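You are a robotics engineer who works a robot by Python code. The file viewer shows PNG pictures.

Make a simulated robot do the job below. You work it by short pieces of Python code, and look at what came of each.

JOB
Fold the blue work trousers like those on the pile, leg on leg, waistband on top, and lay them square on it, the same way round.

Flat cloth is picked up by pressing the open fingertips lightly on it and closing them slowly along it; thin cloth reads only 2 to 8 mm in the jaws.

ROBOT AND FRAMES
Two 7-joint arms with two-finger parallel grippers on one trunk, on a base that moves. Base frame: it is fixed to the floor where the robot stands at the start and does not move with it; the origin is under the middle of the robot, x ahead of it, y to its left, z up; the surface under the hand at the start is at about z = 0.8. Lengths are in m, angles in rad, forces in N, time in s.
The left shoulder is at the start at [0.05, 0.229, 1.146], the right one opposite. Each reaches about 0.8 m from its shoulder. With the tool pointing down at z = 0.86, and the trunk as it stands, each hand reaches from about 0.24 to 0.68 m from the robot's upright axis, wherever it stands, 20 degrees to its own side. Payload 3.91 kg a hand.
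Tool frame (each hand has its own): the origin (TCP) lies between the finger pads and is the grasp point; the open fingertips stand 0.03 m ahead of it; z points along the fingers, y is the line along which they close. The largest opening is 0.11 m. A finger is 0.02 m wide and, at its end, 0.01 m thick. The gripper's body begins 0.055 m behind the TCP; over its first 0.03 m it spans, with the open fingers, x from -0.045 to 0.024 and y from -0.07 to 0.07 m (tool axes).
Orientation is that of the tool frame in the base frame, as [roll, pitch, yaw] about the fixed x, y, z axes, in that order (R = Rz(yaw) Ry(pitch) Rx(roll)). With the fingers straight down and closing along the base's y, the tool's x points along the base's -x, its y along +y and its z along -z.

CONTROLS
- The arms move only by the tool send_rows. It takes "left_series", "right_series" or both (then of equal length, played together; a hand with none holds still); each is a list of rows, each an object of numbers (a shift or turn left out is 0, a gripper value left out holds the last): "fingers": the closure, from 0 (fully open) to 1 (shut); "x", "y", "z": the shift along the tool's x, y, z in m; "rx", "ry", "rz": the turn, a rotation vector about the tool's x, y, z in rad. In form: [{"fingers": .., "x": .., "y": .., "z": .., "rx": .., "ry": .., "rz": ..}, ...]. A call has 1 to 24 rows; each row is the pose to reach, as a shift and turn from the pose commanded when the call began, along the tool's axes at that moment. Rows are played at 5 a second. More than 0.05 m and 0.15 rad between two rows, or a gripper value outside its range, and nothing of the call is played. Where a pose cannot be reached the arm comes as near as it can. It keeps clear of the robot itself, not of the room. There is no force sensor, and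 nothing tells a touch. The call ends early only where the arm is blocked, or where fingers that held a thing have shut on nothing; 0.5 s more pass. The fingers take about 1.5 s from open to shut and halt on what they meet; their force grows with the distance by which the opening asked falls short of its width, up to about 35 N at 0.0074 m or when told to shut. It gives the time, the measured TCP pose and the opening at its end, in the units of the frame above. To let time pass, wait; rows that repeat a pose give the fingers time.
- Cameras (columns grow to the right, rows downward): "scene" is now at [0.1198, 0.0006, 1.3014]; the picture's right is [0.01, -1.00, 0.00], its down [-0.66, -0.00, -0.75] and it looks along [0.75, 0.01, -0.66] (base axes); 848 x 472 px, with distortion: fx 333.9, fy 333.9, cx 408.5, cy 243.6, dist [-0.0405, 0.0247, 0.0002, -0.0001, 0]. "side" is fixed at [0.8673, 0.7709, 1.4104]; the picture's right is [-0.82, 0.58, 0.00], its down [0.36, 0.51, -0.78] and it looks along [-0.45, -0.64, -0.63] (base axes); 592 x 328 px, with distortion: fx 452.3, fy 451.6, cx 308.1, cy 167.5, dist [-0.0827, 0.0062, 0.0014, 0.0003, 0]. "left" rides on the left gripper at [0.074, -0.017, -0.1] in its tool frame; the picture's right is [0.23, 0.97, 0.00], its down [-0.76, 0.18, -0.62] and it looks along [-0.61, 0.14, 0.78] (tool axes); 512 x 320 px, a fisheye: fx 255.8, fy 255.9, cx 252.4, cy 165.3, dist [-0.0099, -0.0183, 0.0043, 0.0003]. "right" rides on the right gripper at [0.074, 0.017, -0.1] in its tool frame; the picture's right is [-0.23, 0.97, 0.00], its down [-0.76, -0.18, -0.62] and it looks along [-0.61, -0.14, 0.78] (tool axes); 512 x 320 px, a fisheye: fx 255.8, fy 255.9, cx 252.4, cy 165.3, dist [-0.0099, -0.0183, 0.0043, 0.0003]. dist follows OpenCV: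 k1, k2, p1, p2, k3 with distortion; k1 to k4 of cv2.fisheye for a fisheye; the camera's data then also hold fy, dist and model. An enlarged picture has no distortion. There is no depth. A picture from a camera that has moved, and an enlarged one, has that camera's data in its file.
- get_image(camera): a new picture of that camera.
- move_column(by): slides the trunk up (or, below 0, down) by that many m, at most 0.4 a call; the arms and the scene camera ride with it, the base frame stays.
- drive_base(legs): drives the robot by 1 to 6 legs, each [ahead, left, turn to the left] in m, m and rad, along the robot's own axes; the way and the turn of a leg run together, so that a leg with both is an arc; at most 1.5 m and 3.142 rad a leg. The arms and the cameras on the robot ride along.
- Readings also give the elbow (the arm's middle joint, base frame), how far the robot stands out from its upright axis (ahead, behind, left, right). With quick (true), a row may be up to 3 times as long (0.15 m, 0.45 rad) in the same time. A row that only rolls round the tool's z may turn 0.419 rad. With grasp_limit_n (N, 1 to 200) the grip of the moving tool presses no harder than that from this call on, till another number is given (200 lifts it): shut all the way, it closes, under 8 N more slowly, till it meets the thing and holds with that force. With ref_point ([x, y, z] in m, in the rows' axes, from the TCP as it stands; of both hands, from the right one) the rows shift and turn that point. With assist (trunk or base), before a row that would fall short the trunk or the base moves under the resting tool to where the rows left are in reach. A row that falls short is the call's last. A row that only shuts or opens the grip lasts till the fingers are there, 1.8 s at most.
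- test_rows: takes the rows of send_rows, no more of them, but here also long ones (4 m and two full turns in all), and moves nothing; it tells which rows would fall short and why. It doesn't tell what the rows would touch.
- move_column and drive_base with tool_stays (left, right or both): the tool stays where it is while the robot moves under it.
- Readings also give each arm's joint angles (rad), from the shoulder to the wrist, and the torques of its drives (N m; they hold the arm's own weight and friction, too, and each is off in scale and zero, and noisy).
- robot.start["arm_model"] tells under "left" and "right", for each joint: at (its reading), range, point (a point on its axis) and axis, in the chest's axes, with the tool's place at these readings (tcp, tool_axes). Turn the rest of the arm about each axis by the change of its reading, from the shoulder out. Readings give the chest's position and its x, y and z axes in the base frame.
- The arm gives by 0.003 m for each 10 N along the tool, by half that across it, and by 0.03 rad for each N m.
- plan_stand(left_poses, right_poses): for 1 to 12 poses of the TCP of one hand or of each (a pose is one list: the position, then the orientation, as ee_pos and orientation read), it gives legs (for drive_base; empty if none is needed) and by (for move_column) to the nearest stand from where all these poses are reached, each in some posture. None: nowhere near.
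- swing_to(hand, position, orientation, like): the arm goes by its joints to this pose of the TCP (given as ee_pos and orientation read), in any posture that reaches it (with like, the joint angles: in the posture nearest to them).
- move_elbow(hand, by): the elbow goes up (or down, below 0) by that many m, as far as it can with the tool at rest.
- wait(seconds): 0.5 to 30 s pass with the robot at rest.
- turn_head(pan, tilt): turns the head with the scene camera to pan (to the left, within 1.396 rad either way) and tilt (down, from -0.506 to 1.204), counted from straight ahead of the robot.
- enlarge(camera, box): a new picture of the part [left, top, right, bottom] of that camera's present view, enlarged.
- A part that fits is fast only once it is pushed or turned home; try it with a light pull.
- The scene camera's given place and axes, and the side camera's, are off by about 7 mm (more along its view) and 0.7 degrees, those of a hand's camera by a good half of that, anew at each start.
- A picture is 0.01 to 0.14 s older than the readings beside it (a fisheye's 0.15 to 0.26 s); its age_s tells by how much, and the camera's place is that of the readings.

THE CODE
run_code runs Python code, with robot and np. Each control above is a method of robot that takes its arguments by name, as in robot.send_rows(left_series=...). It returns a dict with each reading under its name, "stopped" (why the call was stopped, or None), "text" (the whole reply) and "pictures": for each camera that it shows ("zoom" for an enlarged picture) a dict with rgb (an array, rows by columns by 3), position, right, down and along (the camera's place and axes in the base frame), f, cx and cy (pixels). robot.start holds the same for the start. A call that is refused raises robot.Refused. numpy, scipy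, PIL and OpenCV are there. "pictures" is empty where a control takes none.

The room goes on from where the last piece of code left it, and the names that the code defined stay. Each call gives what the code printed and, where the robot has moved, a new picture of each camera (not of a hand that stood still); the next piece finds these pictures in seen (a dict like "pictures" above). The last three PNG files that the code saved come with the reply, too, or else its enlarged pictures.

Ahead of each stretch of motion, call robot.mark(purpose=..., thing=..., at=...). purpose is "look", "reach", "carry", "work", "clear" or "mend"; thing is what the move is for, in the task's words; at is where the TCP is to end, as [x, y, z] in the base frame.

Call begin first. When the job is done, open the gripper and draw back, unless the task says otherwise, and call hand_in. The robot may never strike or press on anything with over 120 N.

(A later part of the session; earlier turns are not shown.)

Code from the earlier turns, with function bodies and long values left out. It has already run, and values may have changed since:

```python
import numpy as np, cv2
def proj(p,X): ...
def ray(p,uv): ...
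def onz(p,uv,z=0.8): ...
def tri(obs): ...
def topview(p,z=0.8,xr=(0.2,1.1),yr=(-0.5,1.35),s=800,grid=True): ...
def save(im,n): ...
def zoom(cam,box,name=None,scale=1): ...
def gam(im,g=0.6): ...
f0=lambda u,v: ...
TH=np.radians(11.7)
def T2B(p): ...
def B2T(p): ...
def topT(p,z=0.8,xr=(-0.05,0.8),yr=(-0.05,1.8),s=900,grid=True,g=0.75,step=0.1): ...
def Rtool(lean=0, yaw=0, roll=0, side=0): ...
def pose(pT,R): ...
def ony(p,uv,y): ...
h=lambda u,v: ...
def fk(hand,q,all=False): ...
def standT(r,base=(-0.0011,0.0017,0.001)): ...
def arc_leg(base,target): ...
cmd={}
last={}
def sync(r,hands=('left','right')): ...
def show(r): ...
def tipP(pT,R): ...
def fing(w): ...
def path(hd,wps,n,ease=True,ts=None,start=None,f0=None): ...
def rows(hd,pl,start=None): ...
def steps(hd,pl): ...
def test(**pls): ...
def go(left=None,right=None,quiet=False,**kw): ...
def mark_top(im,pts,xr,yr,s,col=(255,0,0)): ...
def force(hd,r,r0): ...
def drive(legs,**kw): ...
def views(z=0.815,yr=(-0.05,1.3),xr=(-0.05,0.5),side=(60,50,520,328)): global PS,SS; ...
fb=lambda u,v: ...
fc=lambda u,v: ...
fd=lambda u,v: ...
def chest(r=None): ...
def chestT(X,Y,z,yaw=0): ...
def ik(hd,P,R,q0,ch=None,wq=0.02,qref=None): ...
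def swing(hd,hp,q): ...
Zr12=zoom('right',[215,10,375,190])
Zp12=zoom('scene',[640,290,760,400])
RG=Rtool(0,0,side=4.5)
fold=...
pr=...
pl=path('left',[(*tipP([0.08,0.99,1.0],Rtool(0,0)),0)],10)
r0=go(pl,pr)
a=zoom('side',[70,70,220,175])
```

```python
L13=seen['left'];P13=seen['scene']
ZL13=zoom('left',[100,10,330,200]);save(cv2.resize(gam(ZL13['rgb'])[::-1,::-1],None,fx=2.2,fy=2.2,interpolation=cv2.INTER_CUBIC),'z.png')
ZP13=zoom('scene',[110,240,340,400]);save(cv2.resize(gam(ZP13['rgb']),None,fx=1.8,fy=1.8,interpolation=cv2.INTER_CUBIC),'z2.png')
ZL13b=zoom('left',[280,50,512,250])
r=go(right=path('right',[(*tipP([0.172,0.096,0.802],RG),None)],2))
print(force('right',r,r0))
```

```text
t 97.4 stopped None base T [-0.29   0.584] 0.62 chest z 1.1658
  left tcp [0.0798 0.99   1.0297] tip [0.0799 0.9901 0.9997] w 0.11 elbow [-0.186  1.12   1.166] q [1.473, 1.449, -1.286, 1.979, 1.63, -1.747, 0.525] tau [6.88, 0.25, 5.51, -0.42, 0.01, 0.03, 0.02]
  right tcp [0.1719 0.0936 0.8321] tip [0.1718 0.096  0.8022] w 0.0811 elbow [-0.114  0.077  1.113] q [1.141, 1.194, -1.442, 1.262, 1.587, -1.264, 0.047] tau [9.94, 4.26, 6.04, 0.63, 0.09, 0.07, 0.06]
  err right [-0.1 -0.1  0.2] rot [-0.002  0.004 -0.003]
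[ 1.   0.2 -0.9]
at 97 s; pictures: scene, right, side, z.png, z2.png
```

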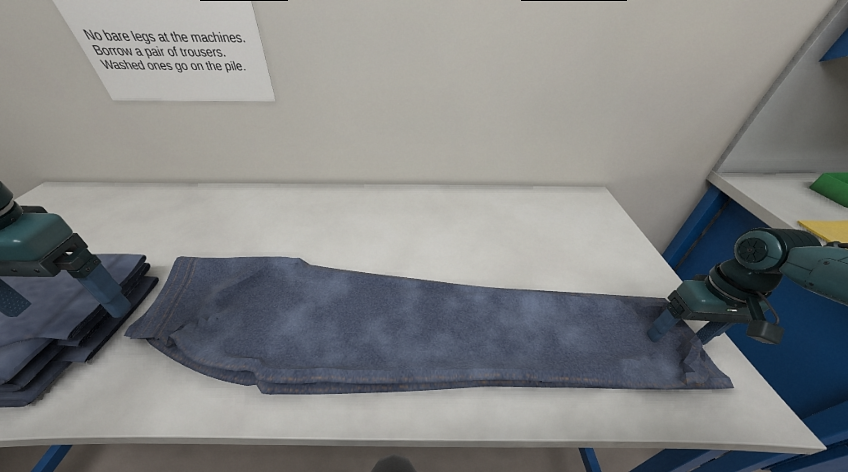

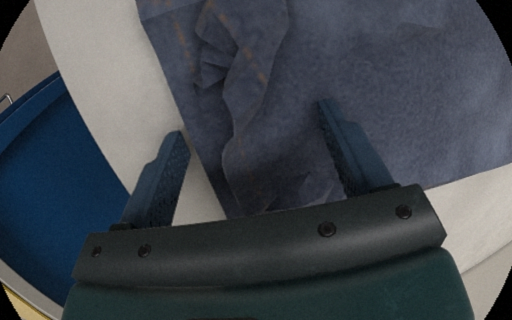

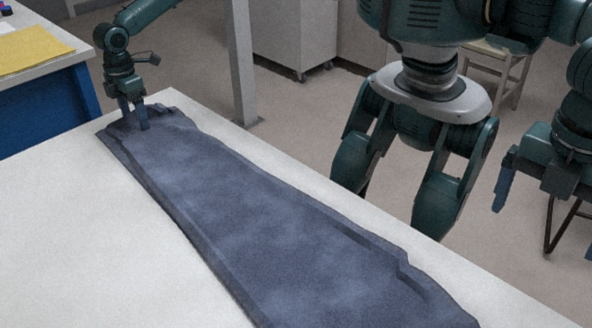

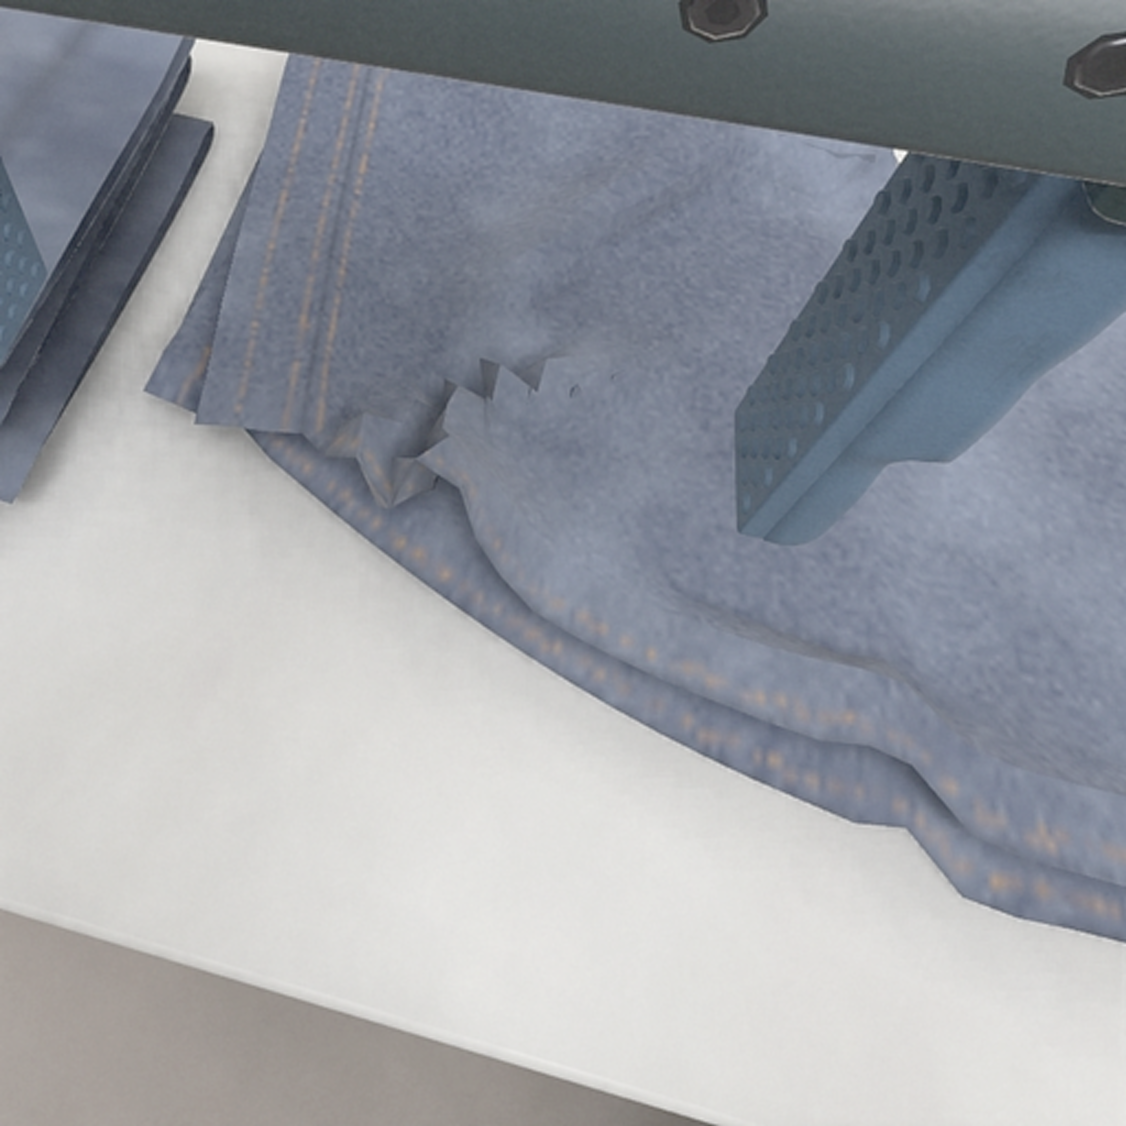

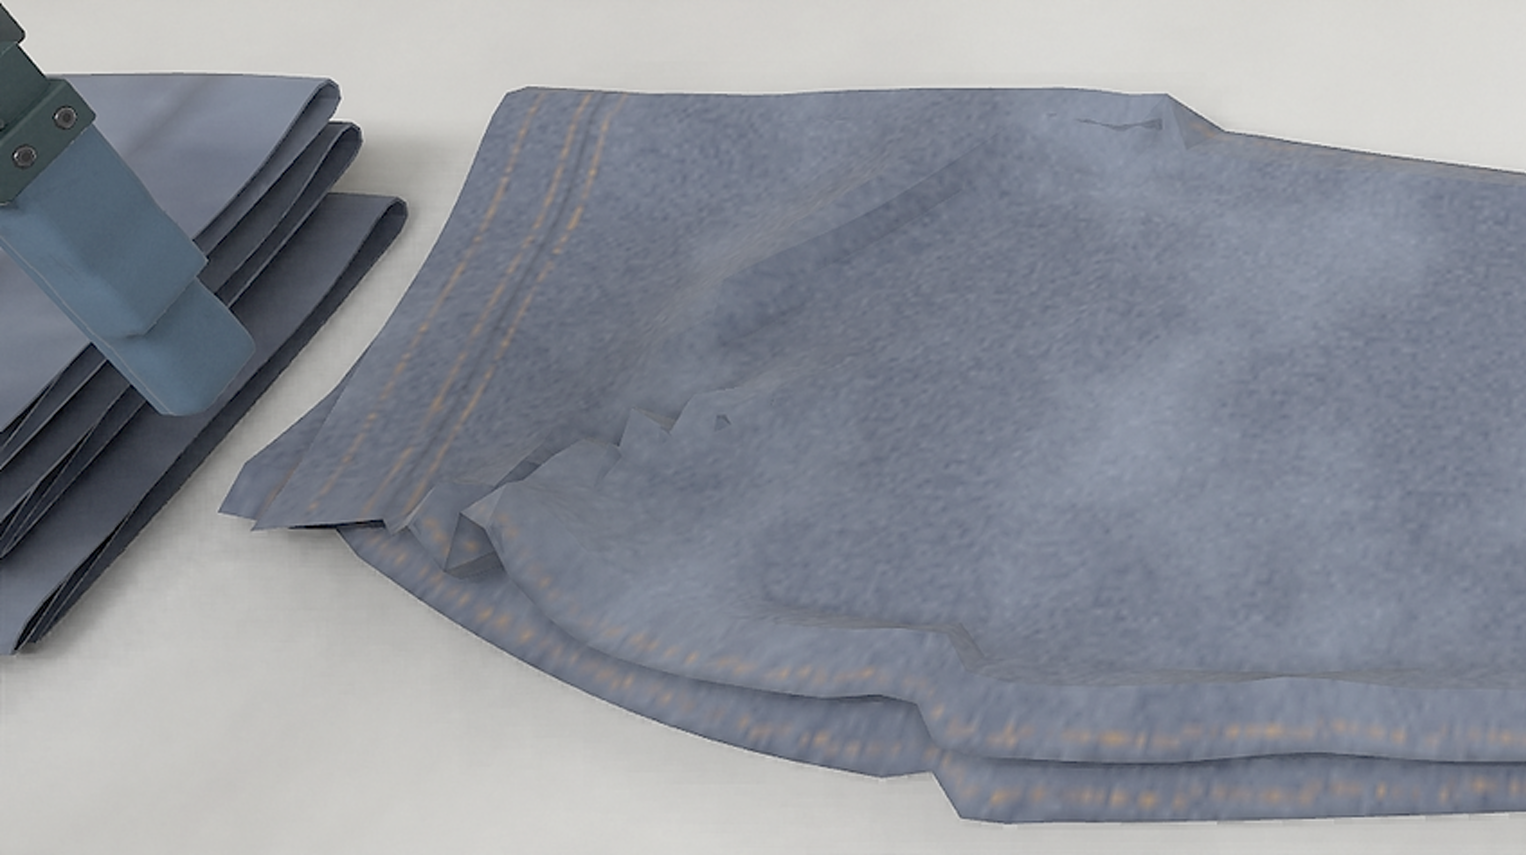

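```python
r=go(right=path('right',[(*tipP([0.172,0.096,0.797],RG),None)],1))
print(force('right',r,r0))
a=zoom('right',[90,0,400,220]);save(cv2.resize(gam(a['rgb'])[::-1,::-1],None,fx=2,fy=2,interpolation=cv2.INTER_CUBIC),'z.png')
```

```text
t 98.1 stopped None base T [-0.29   0.584] 0.62 chest z 1.1661
  left tcp [0.0794 0.9905 1.0298] tip [0.0795 0.9906 0.9998] w 0.11 elbow [-0.186  1.12   1.166] q [1.473, 1.449, -1.288, 1.979, 1.63, -1.747, 0.525] tau [6.59, 0.67, 5.69, -0.09, 0.03, -0.02, 0.03]
  right tcp [0.172  0.0938 0.8316] tip [0.1719 0.0959 0.8017] w 0.0808 elbow [-0.113  0.076  1.113] q [1.138, 1.192, -1.442, 1.262, 1.578, -1.26, 0.052] tau [7.84, 3.11, 4.28, -0.57, -0.2, 0.43, 0.09]
  err right [-0.   0.1  4.7] rot [ 0.007  0.002 -0.003]
[ 4.3 -1.4 -9.5]
at 98 s; pictures: scene, side, z.png
```

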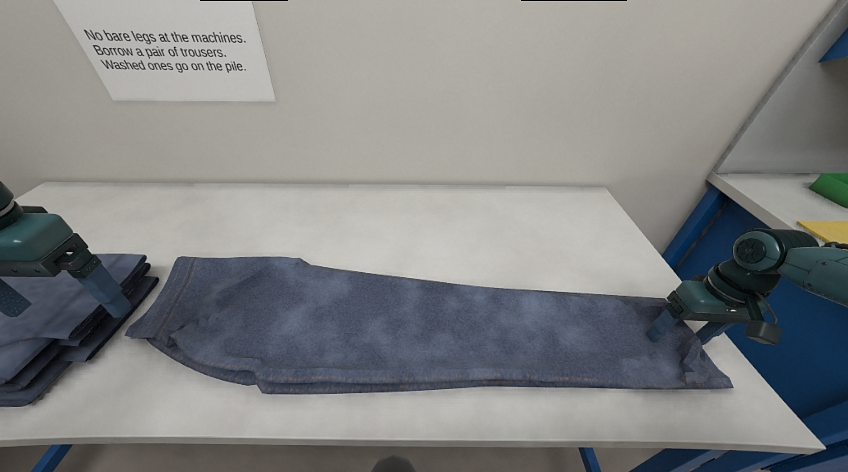

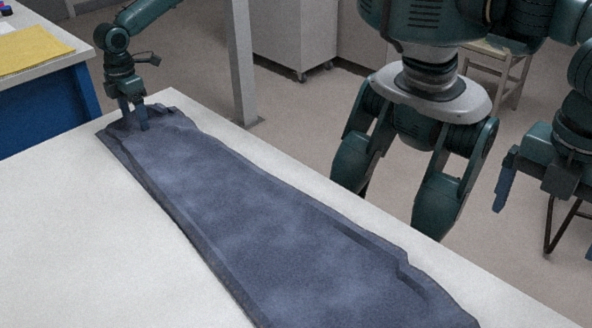

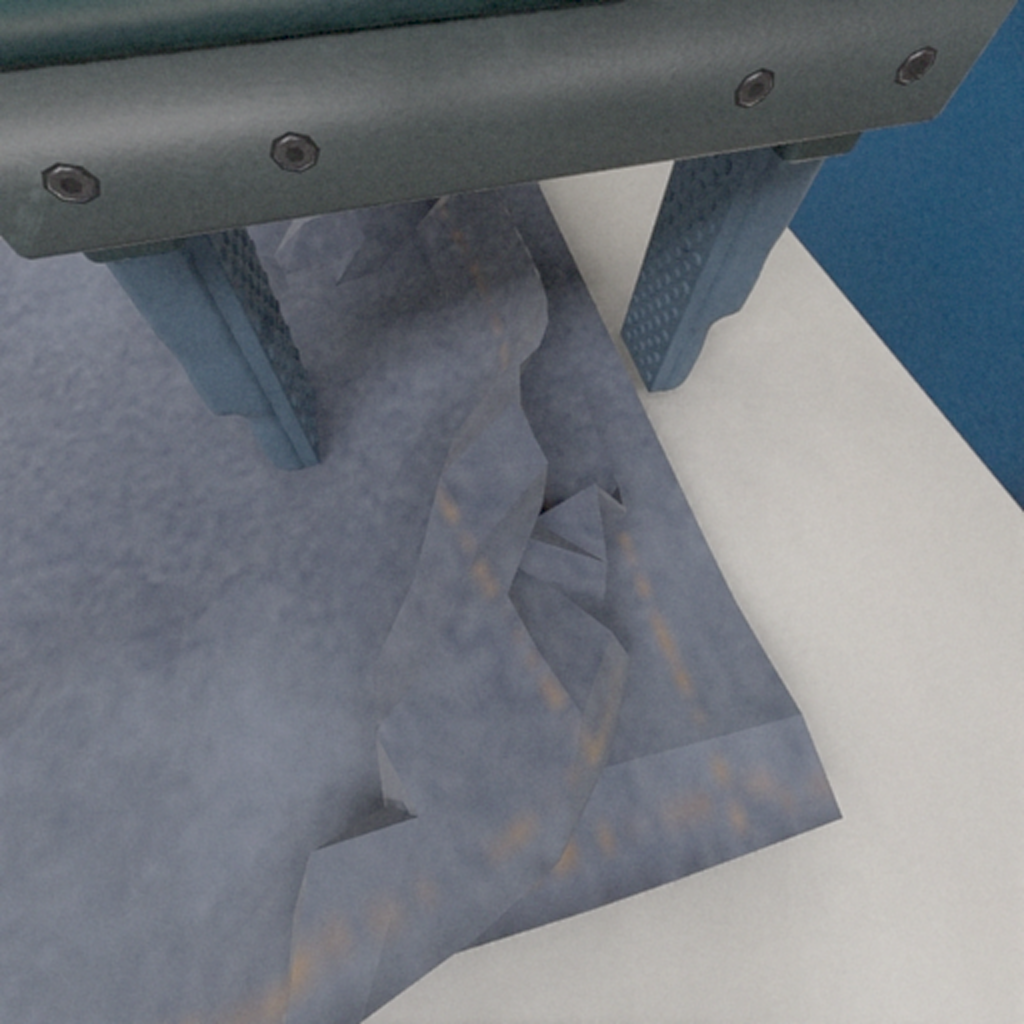

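```python
robot.mark(purpose="work",thing="hems of both trouser legs: pinch",at=list(map(float,tipP([0.172,0.131,0.80],RG)[0])))
pr=path('right',[(*tipP([0.172,0.132,0.7985],RG),1.0)],13,ease=False);pr+=pr[-1:]
r=go(right=pr,grasp_limit_n=22)
print(force('right',r,r0))
a=zoom('right',[90,0,400,220]);save(cv2.resize(gam(a['rgb'])[::-1,::-1],None,fx=2,fy=2,interpolation=cv2.INTER_CUBIC),'z.png')
a=zoom('side',[70,70,220,175]);save(cv2.resize(gam(a['rgb']),None,fx=2,fy=2,interpolation=cv2.INTER_CUBIC),'z2.png')
```

```text
t 101.3 stopped None base T [-0.29   0.584] 0.62 chest z 1.1659
  left tcp [0.0795 0.9904 1.0299] tip [0.0796 0.9905 0.9999] w 0.11 elbow [-0.186  1.12   1.166] q [1.473, 1.449, -1.288, 1.979, 1.63, -1.747, 0.525] tau [6.94, 0.46, 5.44, -0.24, 0.04, -0.01, 0.01]
  right tcp [0.1744 0.1289 0.8339] tip [0.1746 0.1313 0.804 ] w 0.0111 elbow [-0.112  0.077  1.112] q [1.134, 1.187, -1.433, 1.368, 1.546, -1.253, 0.168] tau [5.48, 2.9, 3.03, 1.01, 0.24, -0.27, 0.0]
  err right [ 2.4 -0.7  5.5] rot [-0.002 -0.009 -0.002]
[ -0.6   1.8 -10.1]
at 102 s; pictures: scene, right, side, z.png, z2.png
```

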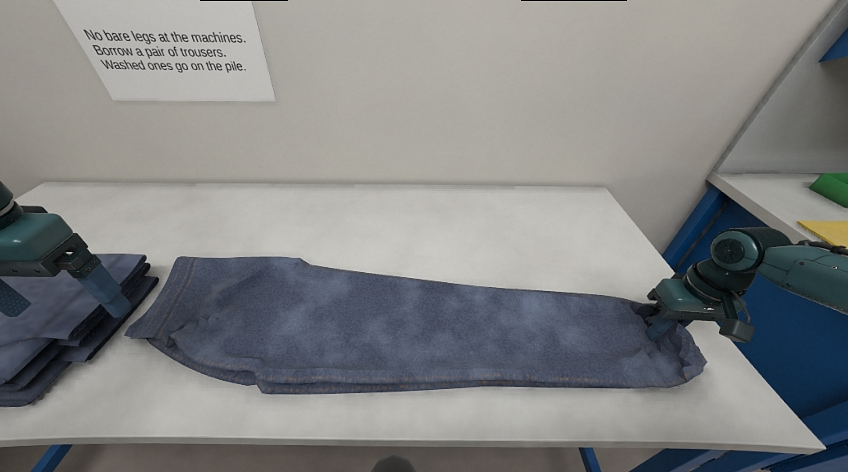

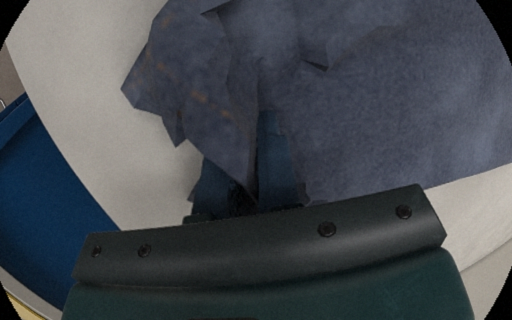

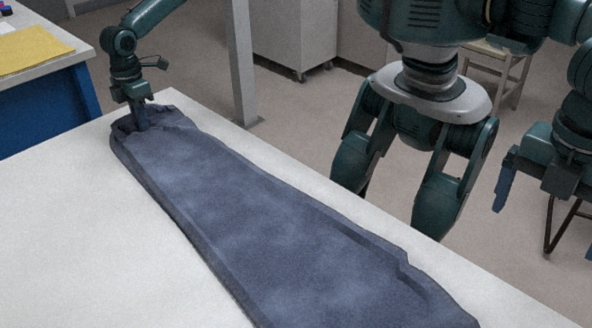

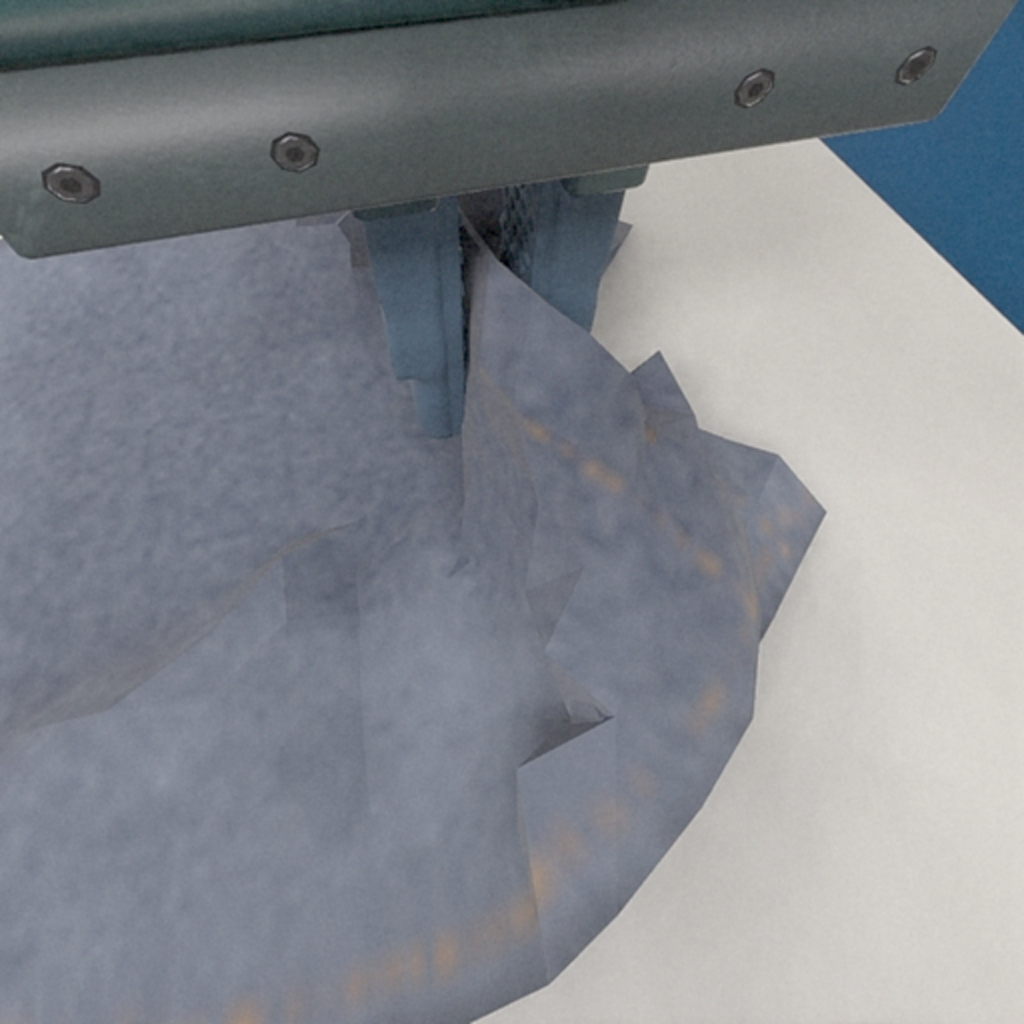

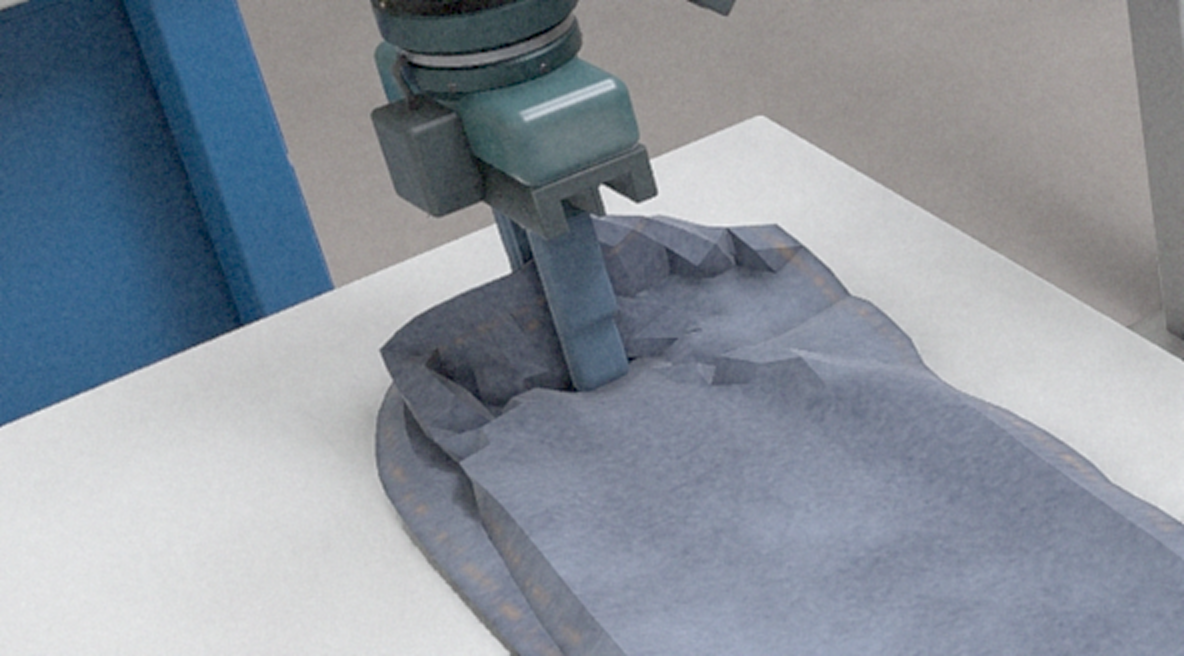

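```python
robot.mark(purpose="work",thing="fold the leg ends over toward the waist",at=list(map(float,tipP([0.172,0.515,0.84],Rtool(side=-50))[0])))
pr=path('right',[(*tipP([0.172,0.15,0.85],Rtool(side=8)),1),(*tipP([0.172,0.22,0.925],Rtool(side=6)),1),(*tipP([0.172,0.31,0.985],Rtool(side=-4)),1)],12)
r=go(right=pr)
a=zoom('side',[70,20,300,220]);save(cv2.resize(gam(a['rgb']),None,fx=2.4,fy=2.4,interpolation=cv2.INTER_CUBIC),'z2.png')
a=zoom('scene',[500,190,740,410]);save(cv2.resize(gam(a['rgb']),None,fx=1.8,fy=1.8,interpolation=cv2.INTER_CUBIC),'z.png')
```

```text
t 104.7 stopped None base T [-0.29   0.584] 0.62 chest z 1.1663
  left tcp [0.0801 0.9899 1.03  ] tip [0.0802 0.99   1.    ] w 0.11 elbow [-0.186  1.12   1.166] q [1.473, 1.449, -1.288, 1.979, 1.63, -1.747, 0.525] tau [6.74, 0.7, 5.57, -0.29, 0.07, 0.03, 0.0]
  right tcp [0.1726 0.3118 1.0149] tip [0.1726 0.3098 0.985 ] w 0.009 elbow [-0.04   0.117  1.16 ] q [1.52, 0.955, -1.384, 1.792, 1.529, -1.768, 0.836] tau [12.26, -0.58, 7.41, 0.0, 0.08, 0.05, 0.12]
  err right [ 0.6 -0.3 -0. ] rot [-0.003  0.     0.002]
at 106 s; pictures: scene, right, side, z2.png, z.png
```

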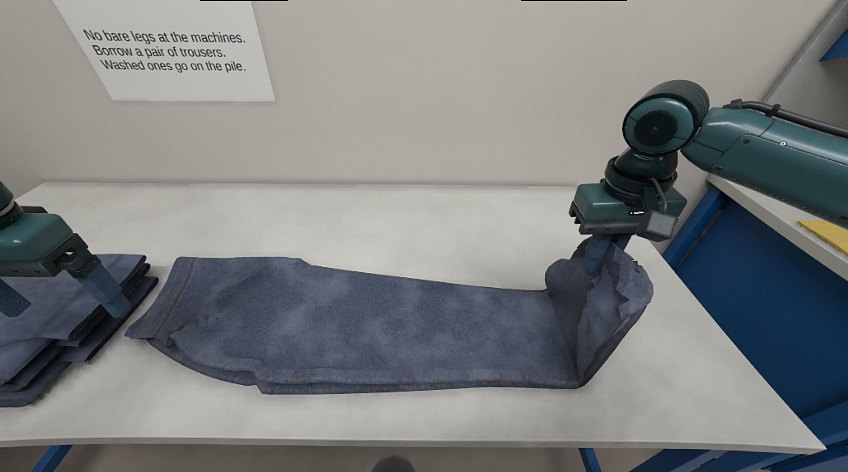

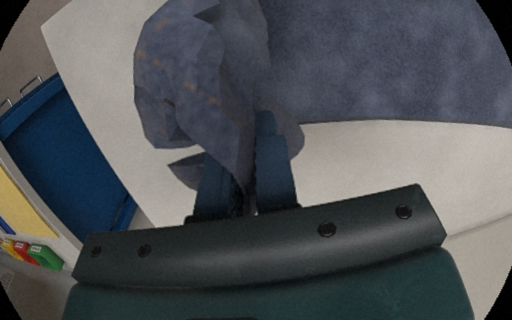

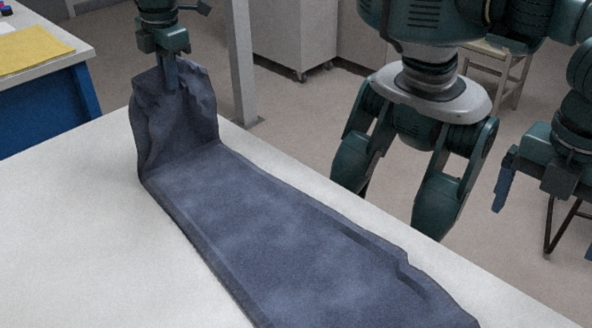

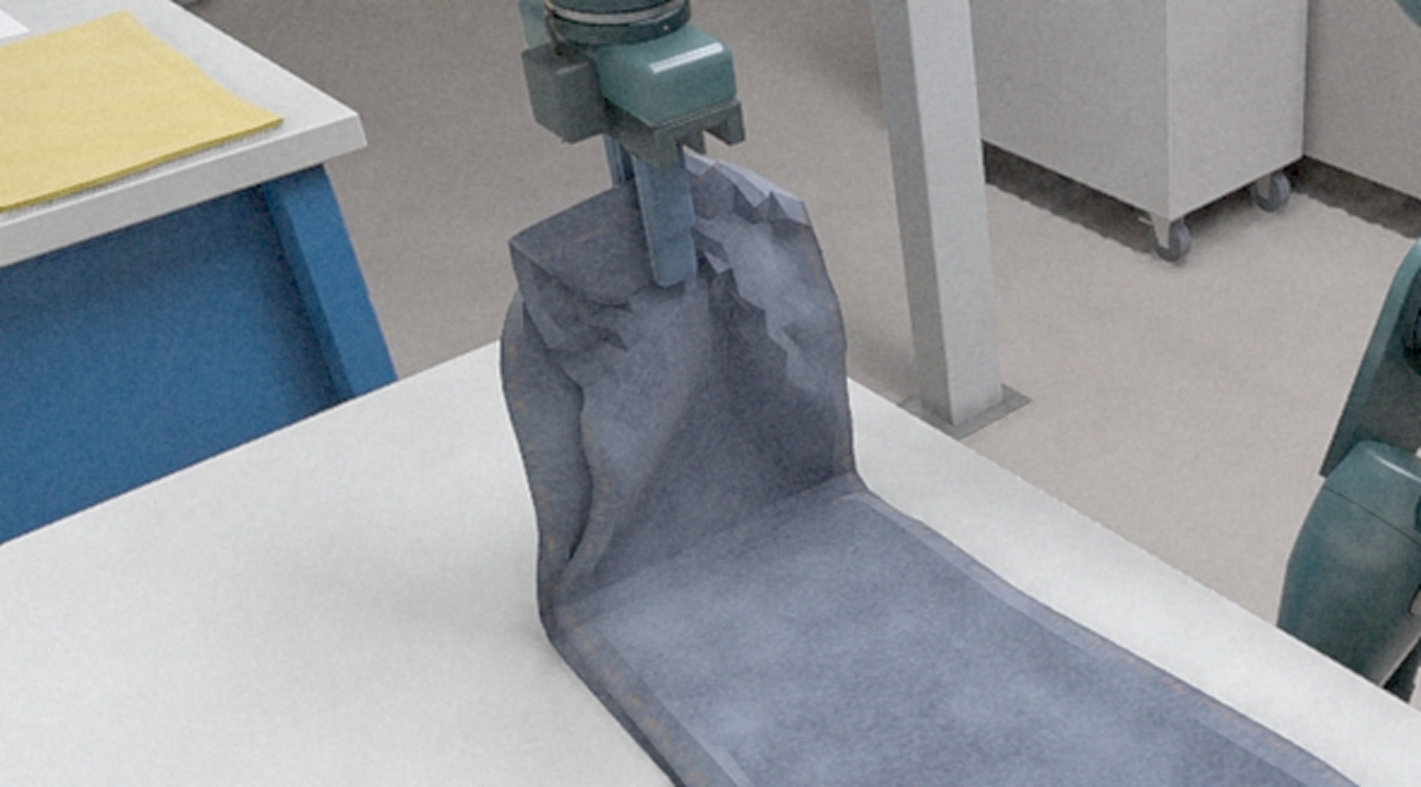

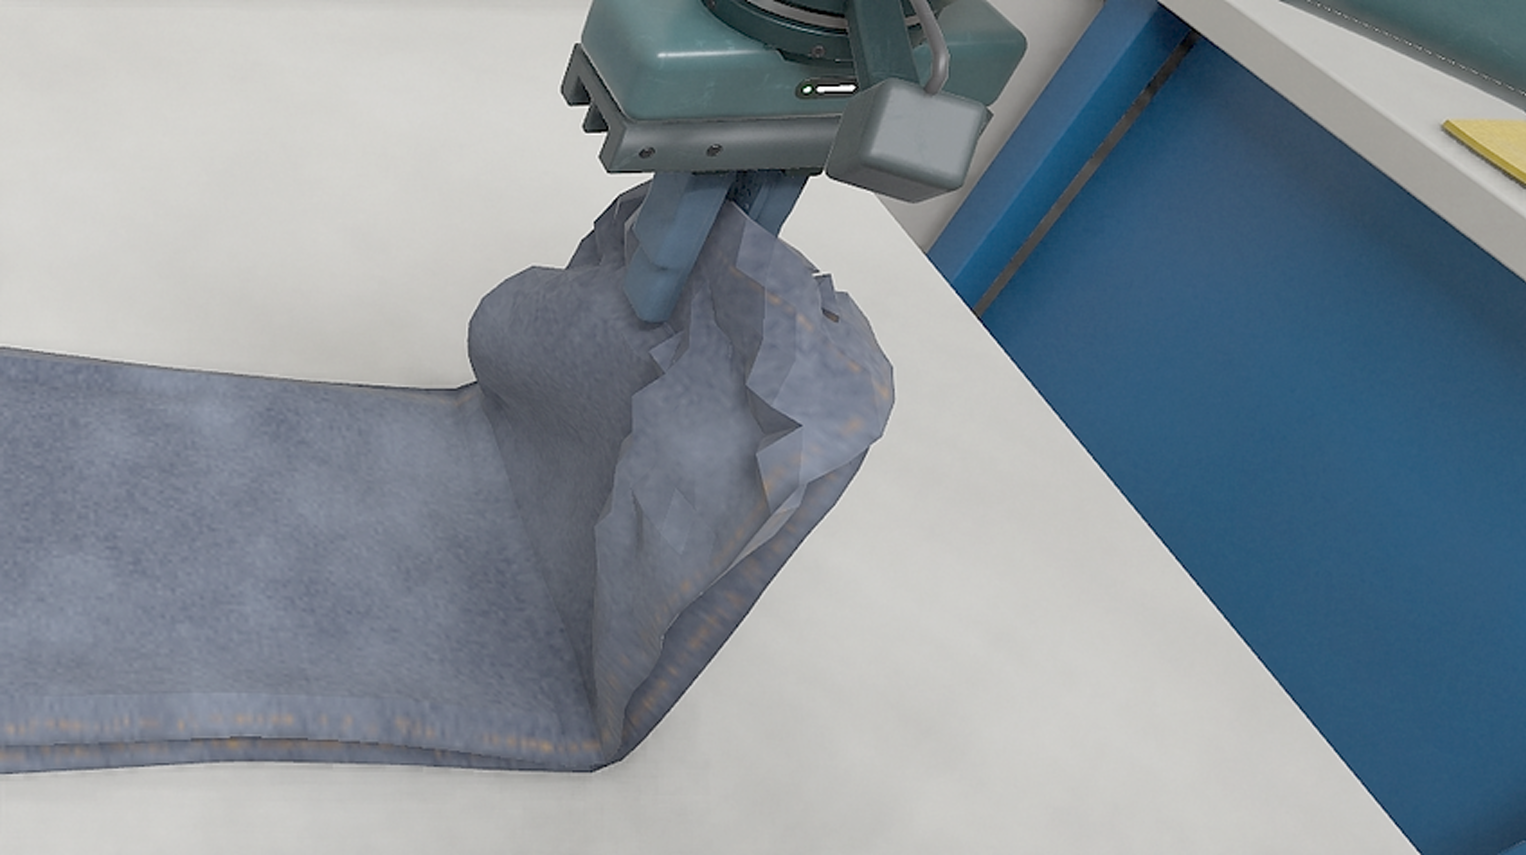

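```python
ch=chestT(-0.21,0.95,1.166)
for nm,hp in(('now',cmd['right']),('hem end',tipP([0.172,0.515,0.84],Rtool(side=-55))),('waist',tipP([0.255,1.05,0.803],Rtool(side=-4)))):
    q,e1,e2,el=ik('right',*hp,[1.4,0.3,-1.5,1.3,1.4,-1.5,0.9],ch);print(nm,q.round(2),round(e1,4),round(e2,4),el.round(3))
def drive_to(X,Y,yaw=0,**kw):
    t=T2B([X,Y,0]);leg=arc_leg(last['robot x, y, heading'],(t[0],t[1],TH+np.radians(yaw)))
    if abs(leg[2])<0.015: leg=arc_leg(last['robot x, y, heading'],(t[0],t[1],last['robot x, y, heading'][2]))
    r=robot.drive_base(legs=[leg],**kw);show(r);sync(r);return r
r=drive_to(-0.21,0.95,tool_stays='right')
```

```text
now [ 1.53  1.48 -1.39  1.25  1.46 -1.68 -0.24] 0.0 0.0001 [-0.113  0.414  1.167]
hem end [ 1.38  0.95 -2.02  1.9   0.8  -1.91  1.11] 0.0 0.0001 [0.03  0.48  1.121]
waist [ 1.27 -0.19 -1.62  0.97  1.29 -1.48  1.19] 0.0 0.0001 [0.127 0.799 1.075]
t 113.4 stopped None base T [-0.205  0.958] 0.33 chest z 1.1662
  left tcp [0.1611 1.3605 1.0298] tip [0.1612 1.3606 0.9998] w 0.11 elbow [-0.104  1.49   1.166] q [1.473, 1.449, -1.288, 1.979, 1.63, -1.747, 0.525] tau [6.83, 0.25, 5.57, -0.08, 0.03, 0.01, 0.0]
  right tcp [0.1744 0.3173 1.0151] tip [0.1745 0.3152 0.9852] w 0.009 elbow [-0.111  0.419  1.166] q [1.407, 1.501, -1.264, 1.264, 1.45, -1.684, -0.243] tau [7.33, 1.88, 6.47, 0.96, -0.02, 0.09, 0.07]
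at 114 s; pictures: scene, right, left, side
```

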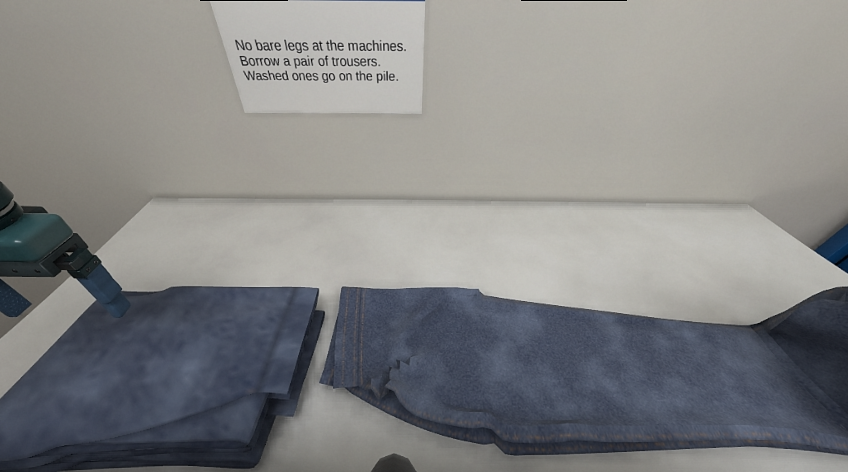

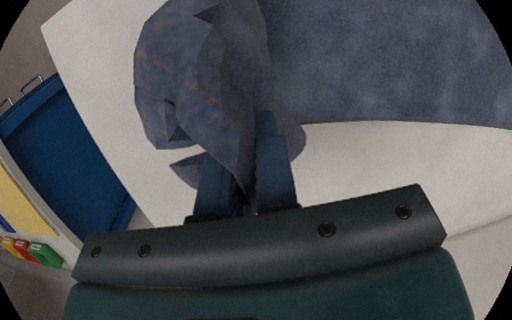

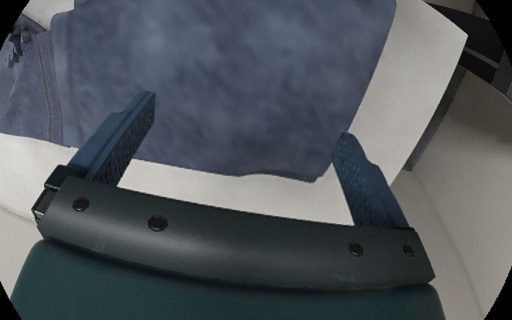

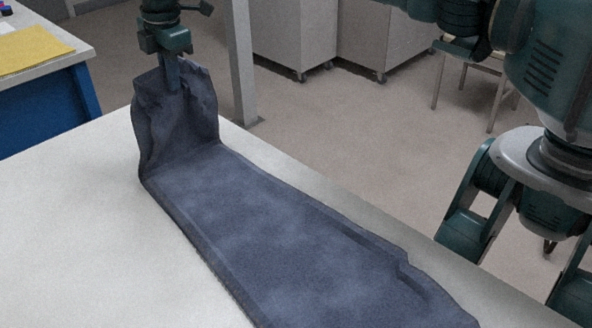

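```python
P14=seen['scene'];L14=seen['left'];S14=seen['side']
Zp14=zoom('scene',[0,265,400,472]);save(cv2.resize(gam(Zp14['rgb']),None,fx=2,fy=2,interpolation=cv2.INTER_CUBIC),'z.png')
xr=(-0.03,0.42);yr=(0.75,1.6)
save(np.vstack([topT(P14,0.815,xr,yr,1700,step=0.05),topT(P14,0.868,xr,yr,1700,step=0.05)]),'t1.png')
save(np.vstack([topT(L14,0.868,xr,yr,1700,step=0.05),topT(L13,0.868,xr,yr,1700,step=0.05)]),'t2.png')
```

```text
at 114 s; pictures: z.png, t1.png, t2.png
```

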